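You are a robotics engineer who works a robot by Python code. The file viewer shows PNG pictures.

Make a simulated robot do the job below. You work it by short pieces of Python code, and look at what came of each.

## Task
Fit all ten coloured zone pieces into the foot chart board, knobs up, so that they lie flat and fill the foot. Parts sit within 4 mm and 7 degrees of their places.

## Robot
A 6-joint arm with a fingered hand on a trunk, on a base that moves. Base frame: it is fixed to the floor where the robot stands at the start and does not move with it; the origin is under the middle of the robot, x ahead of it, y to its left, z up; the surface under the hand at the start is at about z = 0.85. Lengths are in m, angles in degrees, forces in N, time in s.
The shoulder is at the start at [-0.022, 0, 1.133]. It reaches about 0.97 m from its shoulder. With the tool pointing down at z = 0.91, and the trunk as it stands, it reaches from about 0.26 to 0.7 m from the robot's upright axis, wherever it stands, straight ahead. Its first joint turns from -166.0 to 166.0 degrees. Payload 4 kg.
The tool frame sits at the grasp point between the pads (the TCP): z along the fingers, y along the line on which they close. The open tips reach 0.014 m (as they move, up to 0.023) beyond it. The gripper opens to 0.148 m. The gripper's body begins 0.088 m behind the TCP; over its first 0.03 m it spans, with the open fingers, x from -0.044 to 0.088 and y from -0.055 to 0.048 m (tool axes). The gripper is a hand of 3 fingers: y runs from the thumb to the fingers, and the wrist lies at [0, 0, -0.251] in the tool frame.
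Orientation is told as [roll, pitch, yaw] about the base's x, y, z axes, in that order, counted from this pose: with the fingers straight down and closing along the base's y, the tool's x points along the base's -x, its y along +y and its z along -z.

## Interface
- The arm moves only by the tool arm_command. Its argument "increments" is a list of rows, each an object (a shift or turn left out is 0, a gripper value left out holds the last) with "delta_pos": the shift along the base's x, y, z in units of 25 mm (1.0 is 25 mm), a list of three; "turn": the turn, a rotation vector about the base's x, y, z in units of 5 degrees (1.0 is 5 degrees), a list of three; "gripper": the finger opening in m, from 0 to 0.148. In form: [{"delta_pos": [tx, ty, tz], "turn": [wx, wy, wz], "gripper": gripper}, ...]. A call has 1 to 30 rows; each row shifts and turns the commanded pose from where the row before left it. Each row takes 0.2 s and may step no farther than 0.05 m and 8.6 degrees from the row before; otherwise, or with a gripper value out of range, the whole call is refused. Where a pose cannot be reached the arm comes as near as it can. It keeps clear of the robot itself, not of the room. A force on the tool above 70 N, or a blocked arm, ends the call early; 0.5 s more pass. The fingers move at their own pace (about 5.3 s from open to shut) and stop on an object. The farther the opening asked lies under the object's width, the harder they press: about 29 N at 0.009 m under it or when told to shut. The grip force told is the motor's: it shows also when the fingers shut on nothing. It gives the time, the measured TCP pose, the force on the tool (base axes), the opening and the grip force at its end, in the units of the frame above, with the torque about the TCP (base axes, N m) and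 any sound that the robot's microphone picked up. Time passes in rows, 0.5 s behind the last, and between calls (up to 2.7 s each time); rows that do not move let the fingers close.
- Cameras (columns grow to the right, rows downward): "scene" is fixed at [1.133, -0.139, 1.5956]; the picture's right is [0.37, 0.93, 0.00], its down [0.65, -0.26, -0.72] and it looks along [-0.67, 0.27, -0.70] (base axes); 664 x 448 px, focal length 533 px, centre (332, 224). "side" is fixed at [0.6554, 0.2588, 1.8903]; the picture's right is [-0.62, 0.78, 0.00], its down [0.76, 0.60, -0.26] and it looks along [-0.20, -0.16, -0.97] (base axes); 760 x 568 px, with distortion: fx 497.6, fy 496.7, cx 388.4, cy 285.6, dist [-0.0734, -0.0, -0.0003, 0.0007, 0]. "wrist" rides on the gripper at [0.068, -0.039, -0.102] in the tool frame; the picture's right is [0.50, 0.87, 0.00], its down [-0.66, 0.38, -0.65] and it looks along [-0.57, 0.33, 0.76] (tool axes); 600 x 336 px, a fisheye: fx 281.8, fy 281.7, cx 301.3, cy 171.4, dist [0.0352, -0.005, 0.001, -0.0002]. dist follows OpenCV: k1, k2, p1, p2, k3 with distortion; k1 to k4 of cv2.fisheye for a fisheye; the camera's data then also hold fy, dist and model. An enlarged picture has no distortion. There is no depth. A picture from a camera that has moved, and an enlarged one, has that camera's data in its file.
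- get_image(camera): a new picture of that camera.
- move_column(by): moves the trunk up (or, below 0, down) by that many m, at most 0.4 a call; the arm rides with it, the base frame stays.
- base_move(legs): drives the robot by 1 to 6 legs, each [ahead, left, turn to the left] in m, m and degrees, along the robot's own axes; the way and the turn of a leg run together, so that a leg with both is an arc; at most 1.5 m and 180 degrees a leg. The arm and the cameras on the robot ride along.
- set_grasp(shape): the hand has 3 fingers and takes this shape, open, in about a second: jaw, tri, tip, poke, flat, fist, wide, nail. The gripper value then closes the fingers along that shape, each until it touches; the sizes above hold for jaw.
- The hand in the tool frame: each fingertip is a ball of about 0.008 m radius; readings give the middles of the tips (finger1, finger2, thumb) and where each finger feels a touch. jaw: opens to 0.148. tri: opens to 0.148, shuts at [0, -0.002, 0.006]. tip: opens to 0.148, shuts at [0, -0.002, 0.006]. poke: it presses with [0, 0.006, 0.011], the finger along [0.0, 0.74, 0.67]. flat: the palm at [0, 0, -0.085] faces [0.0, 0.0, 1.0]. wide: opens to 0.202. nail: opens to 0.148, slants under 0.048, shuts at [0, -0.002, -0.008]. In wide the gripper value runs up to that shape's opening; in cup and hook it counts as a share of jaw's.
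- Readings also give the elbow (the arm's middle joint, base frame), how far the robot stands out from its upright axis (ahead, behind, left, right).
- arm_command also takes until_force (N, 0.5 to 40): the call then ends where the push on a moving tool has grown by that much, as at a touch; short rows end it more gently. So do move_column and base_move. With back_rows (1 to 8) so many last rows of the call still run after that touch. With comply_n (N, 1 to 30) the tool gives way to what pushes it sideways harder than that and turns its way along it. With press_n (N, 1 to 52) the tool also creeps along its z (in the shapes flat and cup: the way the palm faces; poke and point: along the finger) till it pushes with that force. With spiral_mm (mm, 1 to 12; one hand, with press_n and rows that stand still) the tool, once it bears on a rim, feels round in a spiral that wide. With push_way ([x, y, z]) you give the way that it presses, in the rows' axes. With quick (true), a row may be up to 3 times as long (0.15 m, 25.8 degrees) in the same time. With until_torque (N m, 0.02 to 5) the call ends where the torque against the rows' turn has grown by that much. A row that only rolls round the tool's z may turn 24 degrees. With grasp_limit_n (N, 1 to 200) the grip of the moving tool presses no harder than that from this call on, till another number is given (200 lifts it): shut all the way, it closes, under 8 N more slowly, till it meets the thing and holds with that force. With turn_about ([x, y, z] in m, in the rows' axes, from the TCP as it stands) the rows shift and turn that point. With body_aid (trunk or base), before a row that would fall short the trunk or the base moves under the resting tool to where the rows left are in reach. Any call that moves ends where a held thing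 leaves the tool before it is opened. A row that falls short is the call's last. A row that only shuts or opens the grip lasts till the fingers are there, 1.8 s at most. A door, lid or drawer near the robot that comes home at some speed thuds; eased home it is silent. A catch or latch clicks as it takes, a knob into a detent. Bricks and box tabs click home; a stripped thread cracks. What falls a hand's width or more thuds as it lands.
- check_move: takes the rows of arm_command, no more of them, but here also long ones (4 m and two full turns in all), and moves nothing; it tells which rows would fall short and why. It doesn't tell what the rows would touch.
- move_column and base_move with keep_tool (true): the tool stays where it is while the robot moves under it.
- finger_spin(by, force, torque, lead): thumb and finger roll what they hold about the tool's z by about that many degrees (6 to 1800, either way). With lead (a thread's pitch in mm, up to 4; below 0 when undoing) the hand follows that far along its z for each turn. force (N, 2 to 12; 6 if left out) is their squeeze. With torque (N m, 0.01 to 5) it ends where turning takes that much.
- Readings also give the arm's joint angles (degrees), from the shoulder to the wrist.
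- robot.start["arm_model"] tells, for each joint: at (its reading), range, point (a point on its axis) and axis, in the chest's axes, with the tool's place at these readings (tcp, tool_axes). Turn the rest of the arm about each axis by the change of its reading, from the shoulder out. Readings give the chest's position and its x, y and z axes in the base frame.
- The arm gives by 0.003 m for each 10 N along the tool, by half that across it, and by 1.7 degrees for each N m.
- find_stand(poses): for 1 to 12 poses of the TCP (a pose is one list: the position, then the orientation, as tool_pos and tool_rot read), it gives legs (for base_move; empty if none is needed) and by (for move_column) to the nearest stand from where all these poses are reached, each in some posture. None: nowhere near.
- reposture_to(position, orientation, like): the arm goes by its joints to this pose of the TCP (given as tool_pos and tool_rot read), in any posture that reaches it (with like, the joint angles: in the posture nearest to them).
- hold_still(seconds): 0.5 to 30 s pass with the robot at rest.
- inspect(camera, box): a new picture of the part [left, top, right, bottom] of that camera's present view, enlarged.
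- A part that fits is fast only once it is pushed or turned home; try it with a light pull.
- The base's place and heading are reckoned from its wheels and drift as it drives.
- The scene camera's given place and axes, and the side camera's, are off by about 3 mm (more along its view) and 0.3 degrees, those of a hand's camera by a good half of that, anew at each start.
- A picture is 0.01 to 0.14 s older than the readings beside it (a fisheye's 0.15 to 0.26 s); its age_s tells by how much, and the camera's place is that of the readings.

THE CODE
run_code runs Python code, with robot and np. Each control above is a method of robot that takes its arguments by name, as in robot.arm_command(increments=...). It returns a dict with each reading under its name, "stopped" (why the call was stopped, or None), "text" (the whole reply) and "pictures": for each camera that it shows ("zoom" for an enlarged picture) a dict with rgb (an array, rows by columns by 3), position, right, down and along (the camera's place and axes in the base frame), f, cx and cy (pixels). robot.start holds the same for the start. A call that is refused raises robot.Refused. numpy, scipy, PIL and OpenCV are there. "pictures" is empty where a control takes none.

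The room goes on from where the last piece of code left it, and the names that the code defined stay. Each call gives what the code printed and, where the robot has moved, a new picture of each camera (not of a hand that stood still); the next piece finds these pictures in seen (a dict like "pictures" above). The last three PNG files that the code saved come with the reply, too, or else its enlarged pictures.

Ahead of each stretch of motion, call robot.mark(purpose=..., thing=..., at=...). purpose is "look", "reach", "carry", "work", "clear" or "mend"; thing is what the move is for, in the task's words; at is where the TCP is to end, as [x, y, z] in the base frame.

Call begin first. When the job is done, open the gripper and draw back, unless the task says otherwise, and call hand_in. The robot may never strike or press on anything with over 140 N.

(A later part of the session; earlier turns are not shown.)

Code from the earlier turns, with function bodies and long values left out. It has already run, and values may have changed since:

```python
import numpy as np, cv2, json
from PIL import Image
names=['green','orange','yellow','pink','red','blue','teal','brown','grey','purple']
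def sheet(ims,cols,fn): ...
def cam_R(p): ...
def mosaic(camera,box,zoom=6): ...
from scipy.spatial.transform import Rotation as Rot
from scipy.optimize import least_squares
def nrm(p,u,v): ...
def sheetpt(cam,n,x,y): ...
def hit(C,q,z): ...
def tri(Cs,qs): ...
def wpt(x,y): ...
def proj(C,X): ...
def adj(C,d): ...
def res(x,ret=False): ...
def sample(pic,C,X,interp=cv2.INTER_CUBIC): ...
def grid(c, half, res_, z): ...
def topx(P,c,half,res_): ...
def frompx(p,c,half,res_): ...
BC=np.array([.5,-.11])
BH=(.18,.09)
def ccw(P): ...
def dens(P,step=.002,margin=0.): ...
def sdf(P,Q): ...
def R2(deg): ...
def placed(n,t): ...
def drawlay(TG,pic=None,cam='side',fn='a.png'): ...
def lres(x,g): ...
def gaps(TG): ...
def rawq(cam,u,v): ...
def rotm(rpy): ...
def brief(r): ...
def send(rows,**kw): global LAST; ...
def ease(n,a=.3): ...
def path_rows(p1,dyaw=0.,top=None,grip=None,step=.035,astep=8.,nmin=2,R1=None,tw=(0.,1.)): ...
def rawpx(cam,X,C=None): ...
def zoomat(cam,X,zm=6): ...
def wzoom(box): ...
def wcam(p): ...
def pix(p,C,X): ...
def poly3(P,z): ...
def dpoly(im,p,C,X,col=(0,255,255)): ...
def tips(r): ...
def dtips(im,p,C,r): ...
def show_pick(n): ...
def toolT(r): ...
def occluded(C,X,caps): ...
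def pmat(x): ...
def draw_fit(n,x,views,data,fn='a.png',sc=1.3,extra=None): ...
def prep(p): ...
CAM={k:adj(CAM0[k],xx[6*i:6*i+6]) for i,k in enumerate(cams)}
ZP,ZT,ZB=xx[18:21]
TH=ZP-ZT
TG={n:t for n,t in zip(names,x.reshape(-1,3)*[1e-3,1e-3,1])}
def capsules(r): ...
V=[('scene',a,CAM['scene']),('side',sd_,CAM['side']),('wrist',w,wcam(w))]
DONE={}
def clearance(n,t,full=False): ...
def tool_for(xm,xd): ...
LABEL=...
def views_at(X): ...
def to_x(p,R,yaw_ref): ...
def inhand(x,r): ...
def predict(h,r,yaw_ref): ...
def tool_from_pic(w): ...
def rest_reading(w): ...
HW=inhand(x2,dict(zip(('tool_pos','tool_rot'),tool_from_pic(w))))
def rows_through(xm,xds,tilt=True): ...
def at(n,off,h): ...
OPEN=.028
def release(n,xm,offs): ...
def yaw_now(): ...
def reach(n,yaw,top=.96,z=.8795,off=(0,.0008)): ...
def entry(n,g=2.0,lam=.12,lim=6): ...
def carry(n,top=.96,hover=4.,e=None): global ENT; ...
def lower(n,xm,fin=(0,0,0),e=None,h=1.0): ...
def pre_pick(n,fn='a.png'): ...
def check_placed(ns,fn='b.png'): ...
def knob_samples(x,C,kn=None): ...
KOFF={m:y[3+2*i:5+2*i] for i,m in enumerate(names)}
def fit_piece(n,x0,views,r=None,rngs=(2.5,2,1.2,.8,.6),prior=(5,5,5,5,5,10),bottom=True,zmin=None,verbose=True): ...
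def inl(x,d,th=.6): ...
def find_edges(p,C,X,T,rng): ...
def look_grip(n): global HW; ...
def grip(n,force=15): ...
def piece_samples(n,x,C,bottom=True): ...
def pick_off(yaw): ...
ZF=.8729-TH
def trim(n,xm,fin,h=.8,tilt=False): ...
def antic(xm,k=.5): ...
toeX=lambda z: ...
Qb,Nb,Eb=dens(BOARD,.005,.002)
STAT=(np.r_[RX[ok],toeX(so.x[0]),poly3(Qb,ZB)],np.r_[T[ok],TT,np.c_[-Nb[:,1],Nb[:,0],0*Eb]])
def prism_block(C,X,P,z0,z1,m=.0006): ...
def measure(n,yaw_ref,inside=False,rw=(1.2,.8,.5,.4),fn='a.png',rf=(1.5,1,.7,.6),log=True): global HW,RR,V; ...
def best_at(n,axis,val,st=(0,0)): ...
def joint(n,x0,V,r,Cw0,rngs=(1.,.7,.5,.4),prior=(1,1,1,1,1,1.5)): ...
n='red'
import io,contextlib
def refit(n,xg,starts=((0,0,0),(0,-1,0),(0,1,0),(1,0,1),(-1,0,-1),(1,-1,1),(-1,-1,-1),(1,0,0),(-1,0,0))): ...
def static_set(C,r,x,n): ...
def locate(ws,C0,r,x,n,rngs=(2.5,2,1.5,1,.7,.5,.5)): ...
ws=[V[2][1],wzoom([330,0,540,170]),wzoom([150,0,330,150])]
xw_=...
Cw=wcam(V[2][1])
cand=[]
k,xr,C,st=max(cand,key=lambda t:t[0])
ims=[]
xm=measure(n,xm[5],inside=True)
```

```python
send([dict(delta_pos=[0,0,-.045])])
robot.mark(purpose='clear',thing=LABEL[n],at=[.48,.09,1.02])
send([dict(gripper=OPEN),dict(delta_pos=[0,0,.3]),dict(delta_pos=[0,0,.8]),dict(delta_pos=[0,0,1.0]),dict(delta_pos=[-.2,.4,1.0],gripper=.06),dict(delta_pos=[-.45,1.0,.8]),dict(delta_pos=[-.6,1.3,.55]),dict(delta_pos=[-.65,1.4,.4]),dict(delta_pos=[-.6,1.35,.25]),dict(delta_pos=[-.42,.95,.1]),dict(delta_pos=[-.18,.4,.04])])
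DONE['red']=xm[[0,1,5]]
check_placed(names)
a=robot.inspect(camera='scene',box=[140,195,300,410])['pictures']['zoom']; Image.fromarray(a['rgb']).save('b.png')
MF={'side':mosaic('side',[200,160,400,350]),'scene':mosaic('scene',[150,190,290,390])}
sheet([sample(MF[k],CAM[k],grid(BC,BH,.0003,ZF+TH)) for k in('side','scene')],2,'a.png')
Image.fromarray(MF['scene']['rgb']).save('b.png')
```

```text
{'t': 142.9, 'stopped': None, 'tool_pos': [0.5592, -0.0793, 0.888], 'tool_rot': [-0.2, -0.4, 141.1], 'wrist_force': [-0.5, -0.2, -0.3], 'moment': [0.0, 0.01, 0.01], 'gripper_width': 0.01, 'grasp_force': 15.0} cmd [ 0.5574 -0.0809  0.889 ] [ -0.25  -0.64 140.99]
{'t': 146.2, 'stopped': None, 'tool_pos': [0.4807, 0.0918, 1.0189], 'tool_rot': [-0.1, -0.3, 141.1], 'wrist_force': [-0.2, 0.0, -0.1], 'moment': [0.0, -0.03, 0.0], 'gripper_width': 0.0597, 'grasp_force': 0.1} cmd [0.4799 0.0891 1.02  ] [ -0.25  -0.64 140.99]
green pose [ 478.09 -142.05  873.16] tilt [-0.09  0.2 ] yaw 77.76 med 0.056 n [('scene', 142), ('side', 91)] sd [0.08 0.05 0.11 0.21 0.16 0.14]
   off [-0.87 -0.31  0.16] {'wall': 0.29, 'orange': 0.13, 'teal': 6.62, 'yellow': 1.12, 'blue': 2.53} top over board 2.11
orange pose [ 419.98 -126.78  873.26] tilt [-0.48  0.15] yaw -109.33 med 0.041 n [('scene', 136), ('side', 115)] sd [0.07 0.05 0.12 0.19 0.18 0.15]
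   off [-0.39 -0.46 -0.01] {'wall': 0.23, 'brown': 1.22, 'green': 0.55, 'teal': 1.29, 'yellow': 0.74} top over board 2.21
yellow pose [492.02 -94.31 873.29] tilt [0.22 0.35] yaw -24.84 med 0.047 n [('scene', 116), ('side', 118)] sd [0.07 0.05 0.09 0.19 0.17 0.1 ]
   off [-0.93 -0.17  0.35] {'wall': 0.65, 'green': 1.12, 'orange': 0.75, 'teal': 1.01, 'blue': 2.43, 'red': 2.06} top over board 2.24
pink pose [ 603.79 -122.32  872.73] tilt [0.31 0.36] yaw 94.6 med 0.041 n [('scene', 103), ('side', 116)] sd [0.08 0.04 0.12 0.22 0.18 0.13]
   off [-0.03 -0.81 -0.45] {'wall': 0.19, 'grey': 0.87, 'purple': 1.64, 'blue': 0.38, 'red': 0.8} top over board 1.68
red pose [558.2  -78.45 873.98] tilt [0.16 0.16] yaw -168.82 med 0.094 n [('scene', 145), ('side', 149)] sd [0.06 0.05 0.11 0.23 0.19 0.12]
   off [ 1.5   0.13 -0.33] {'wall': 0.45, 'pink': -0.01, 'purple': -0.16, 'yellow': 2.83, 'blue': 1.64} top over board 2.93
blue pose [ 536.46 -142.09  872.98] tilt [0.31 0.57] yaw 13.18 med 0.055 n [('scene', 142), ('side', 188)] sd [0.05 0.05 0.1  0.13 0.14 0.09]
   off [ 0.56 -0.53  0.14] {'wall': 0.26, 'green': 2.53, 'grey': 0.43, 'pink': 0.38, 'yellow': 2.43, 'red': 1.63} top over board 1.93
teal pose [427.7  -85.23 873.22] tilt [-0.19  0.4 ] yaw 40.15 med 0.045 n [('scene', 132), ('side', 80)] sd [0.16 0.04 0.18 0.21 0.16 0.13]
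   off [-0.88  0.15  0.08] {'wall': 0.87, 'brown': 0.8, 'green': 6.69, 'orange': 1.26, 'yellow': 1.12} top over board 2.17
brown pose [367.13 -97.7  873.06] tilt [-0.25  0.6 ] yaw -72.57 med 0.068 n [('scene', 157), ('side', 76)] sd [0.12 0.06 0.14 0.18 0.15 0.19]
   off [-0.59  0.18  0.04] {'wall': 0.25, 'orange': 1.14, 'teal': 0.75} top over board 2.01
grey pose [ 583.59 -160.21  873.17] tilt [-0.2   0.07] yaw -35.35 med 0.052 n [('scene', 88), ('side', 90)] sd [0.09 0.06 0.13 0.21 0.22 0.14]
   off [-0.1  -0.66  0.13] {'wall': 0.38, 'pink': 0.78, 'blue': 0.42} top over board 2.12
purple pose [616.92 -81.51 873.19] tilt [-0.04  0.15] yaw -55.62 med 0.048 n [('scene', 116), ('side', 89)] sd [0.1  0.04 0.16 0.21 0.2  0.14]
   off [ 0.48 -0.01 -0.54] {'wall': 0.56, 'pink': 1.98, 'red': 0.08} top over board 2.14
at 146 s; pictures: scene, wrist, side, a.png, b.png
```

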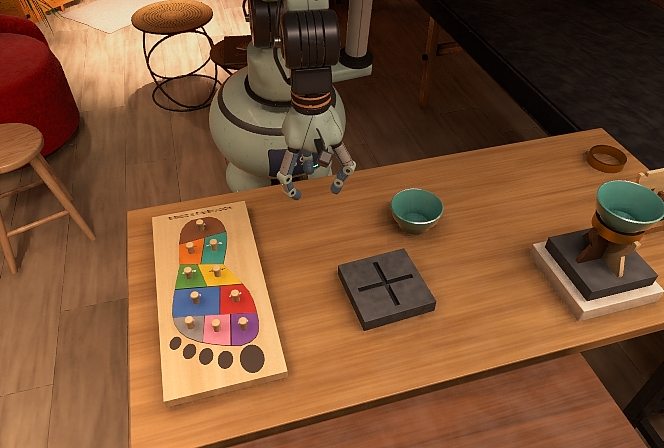

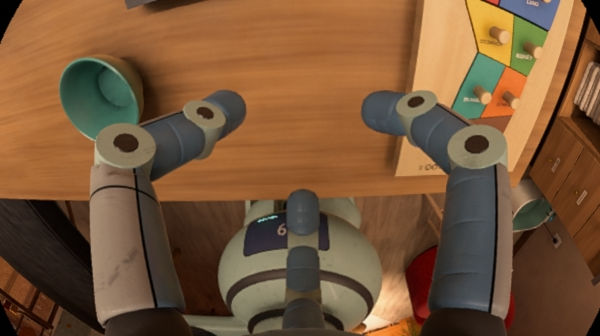

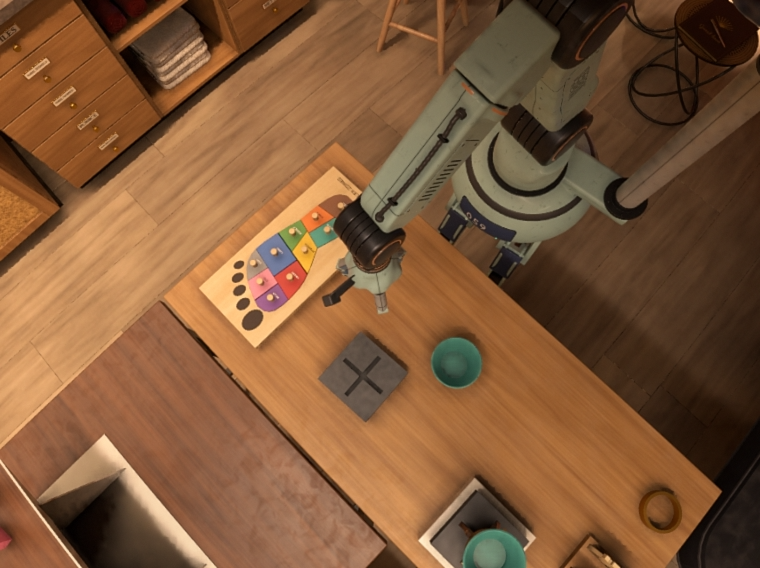

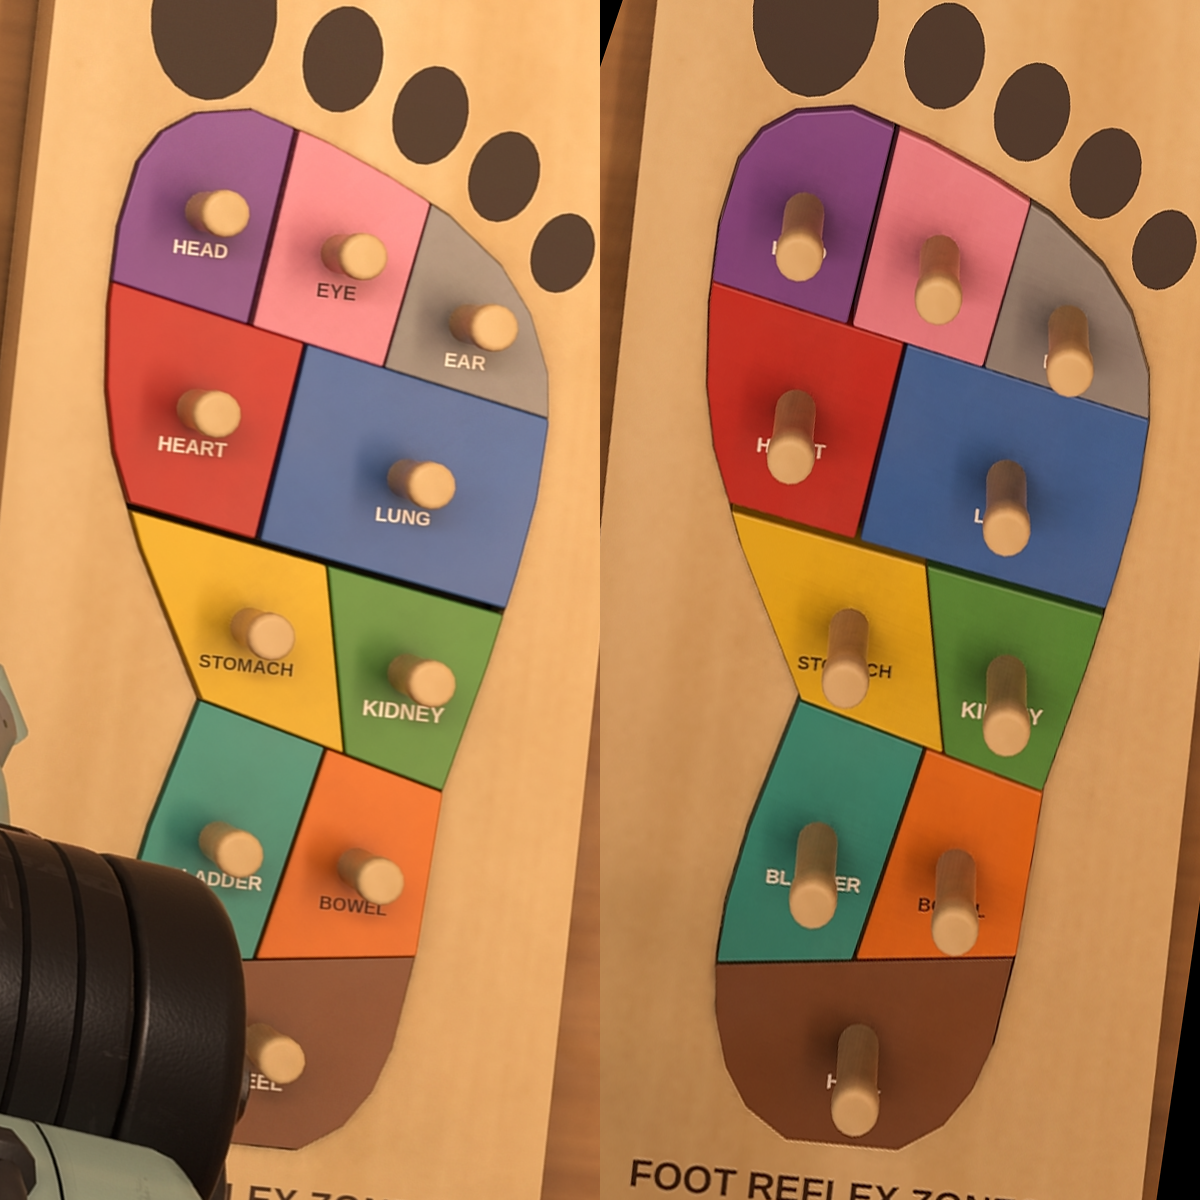

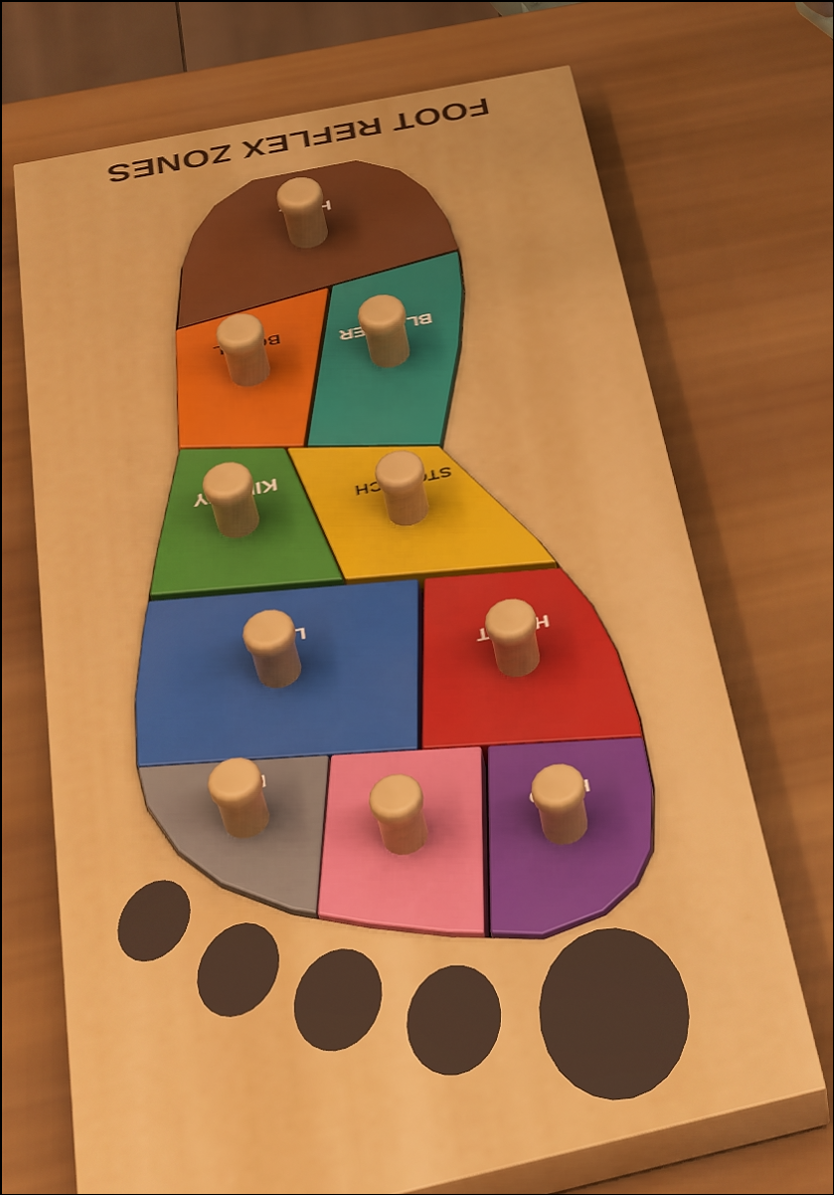

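```python
for m in names:
    t=DONE[m]; y=np.r_[t[:2]+R2(t[2])@KOFF[m],ZF+TH]
    for rng in(1.2,.8,.6):
        ob=[]
        for c in('side','scene'):
            Q,T=knob_samples(np.r_[y,0,0,0],CAM[c]); ob.append((c,Q,*find_edges(MF[c],CAM[c],Q+y,T,rng)))
        y=least_squares(lambda y:np.concatenate([(((pix(MF[c],CAM[c],Q+y)-U)*nn).sum(1)/sc)[ok] for c,Q,U,nn,ok,sc in ob]),y,x_scale=1e-3,loss='cauchy',f_scale=.15).x
    print(m,'top over board',round((y[2]-ZB)*1000,2),'off',((y[:2]-R2(t[2])@KOFF[m]-TG[m][:2])*1000).round(2))
X=poly3(Qb,ZB); U,nn,ok,sc=find_edges(MF['scene'],CAM['scene'],X,np.c_[-Nb[:,1],Nb[:,0],0*Eb],2)
e_=((pix(MF['scene'],CAM['scene'],X)-U)*nn).sum(1)/sc; print('board edge shifts',[np.median(e_[ok&(Eb==i)]).round(2) for i in range(4)])
d=cv2.absdiff(robot.start['pictures']['scene']['rgb'],seen['scene']['rgb']); Image.fromarray(np.clip(d.astype(int)*3,0,255).astype(np.uint8)).save('a.png')
```

```text
green top over board 2.28 off [-0.59 -0.21]
orange top over board 2.24 off [-0.34 -0.15]
yellow top over board 2.03 off [-0.92 -0.11]
pink top over board 2.24 off [ 0.27 -1.14]
red top over board 2.16 off [0.97 0.29]
blue top over board 2.3 off [ 0.56 -0.59]
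teal top over board 2.33 off [-0.43  0.12]
brown top over board 2.22 off [-0.18  0.35]
grey top over board 2.35 off [ 0.05 -0.53]
purple top over board 2.15 off [0.63 0.09]
board edge shifts [np.float64(-0.09), np.float64(0.01), np.float64(-0.08), np.float64(-0.03)]
at 146 s; pictures: a.png
```

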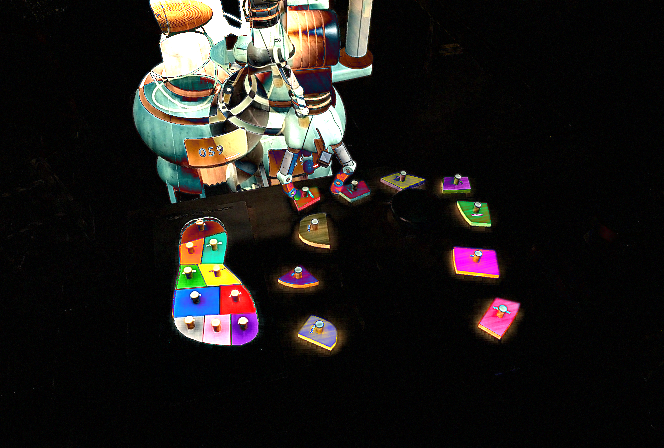

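Request:
hand_in()

```text
Handed in.
```

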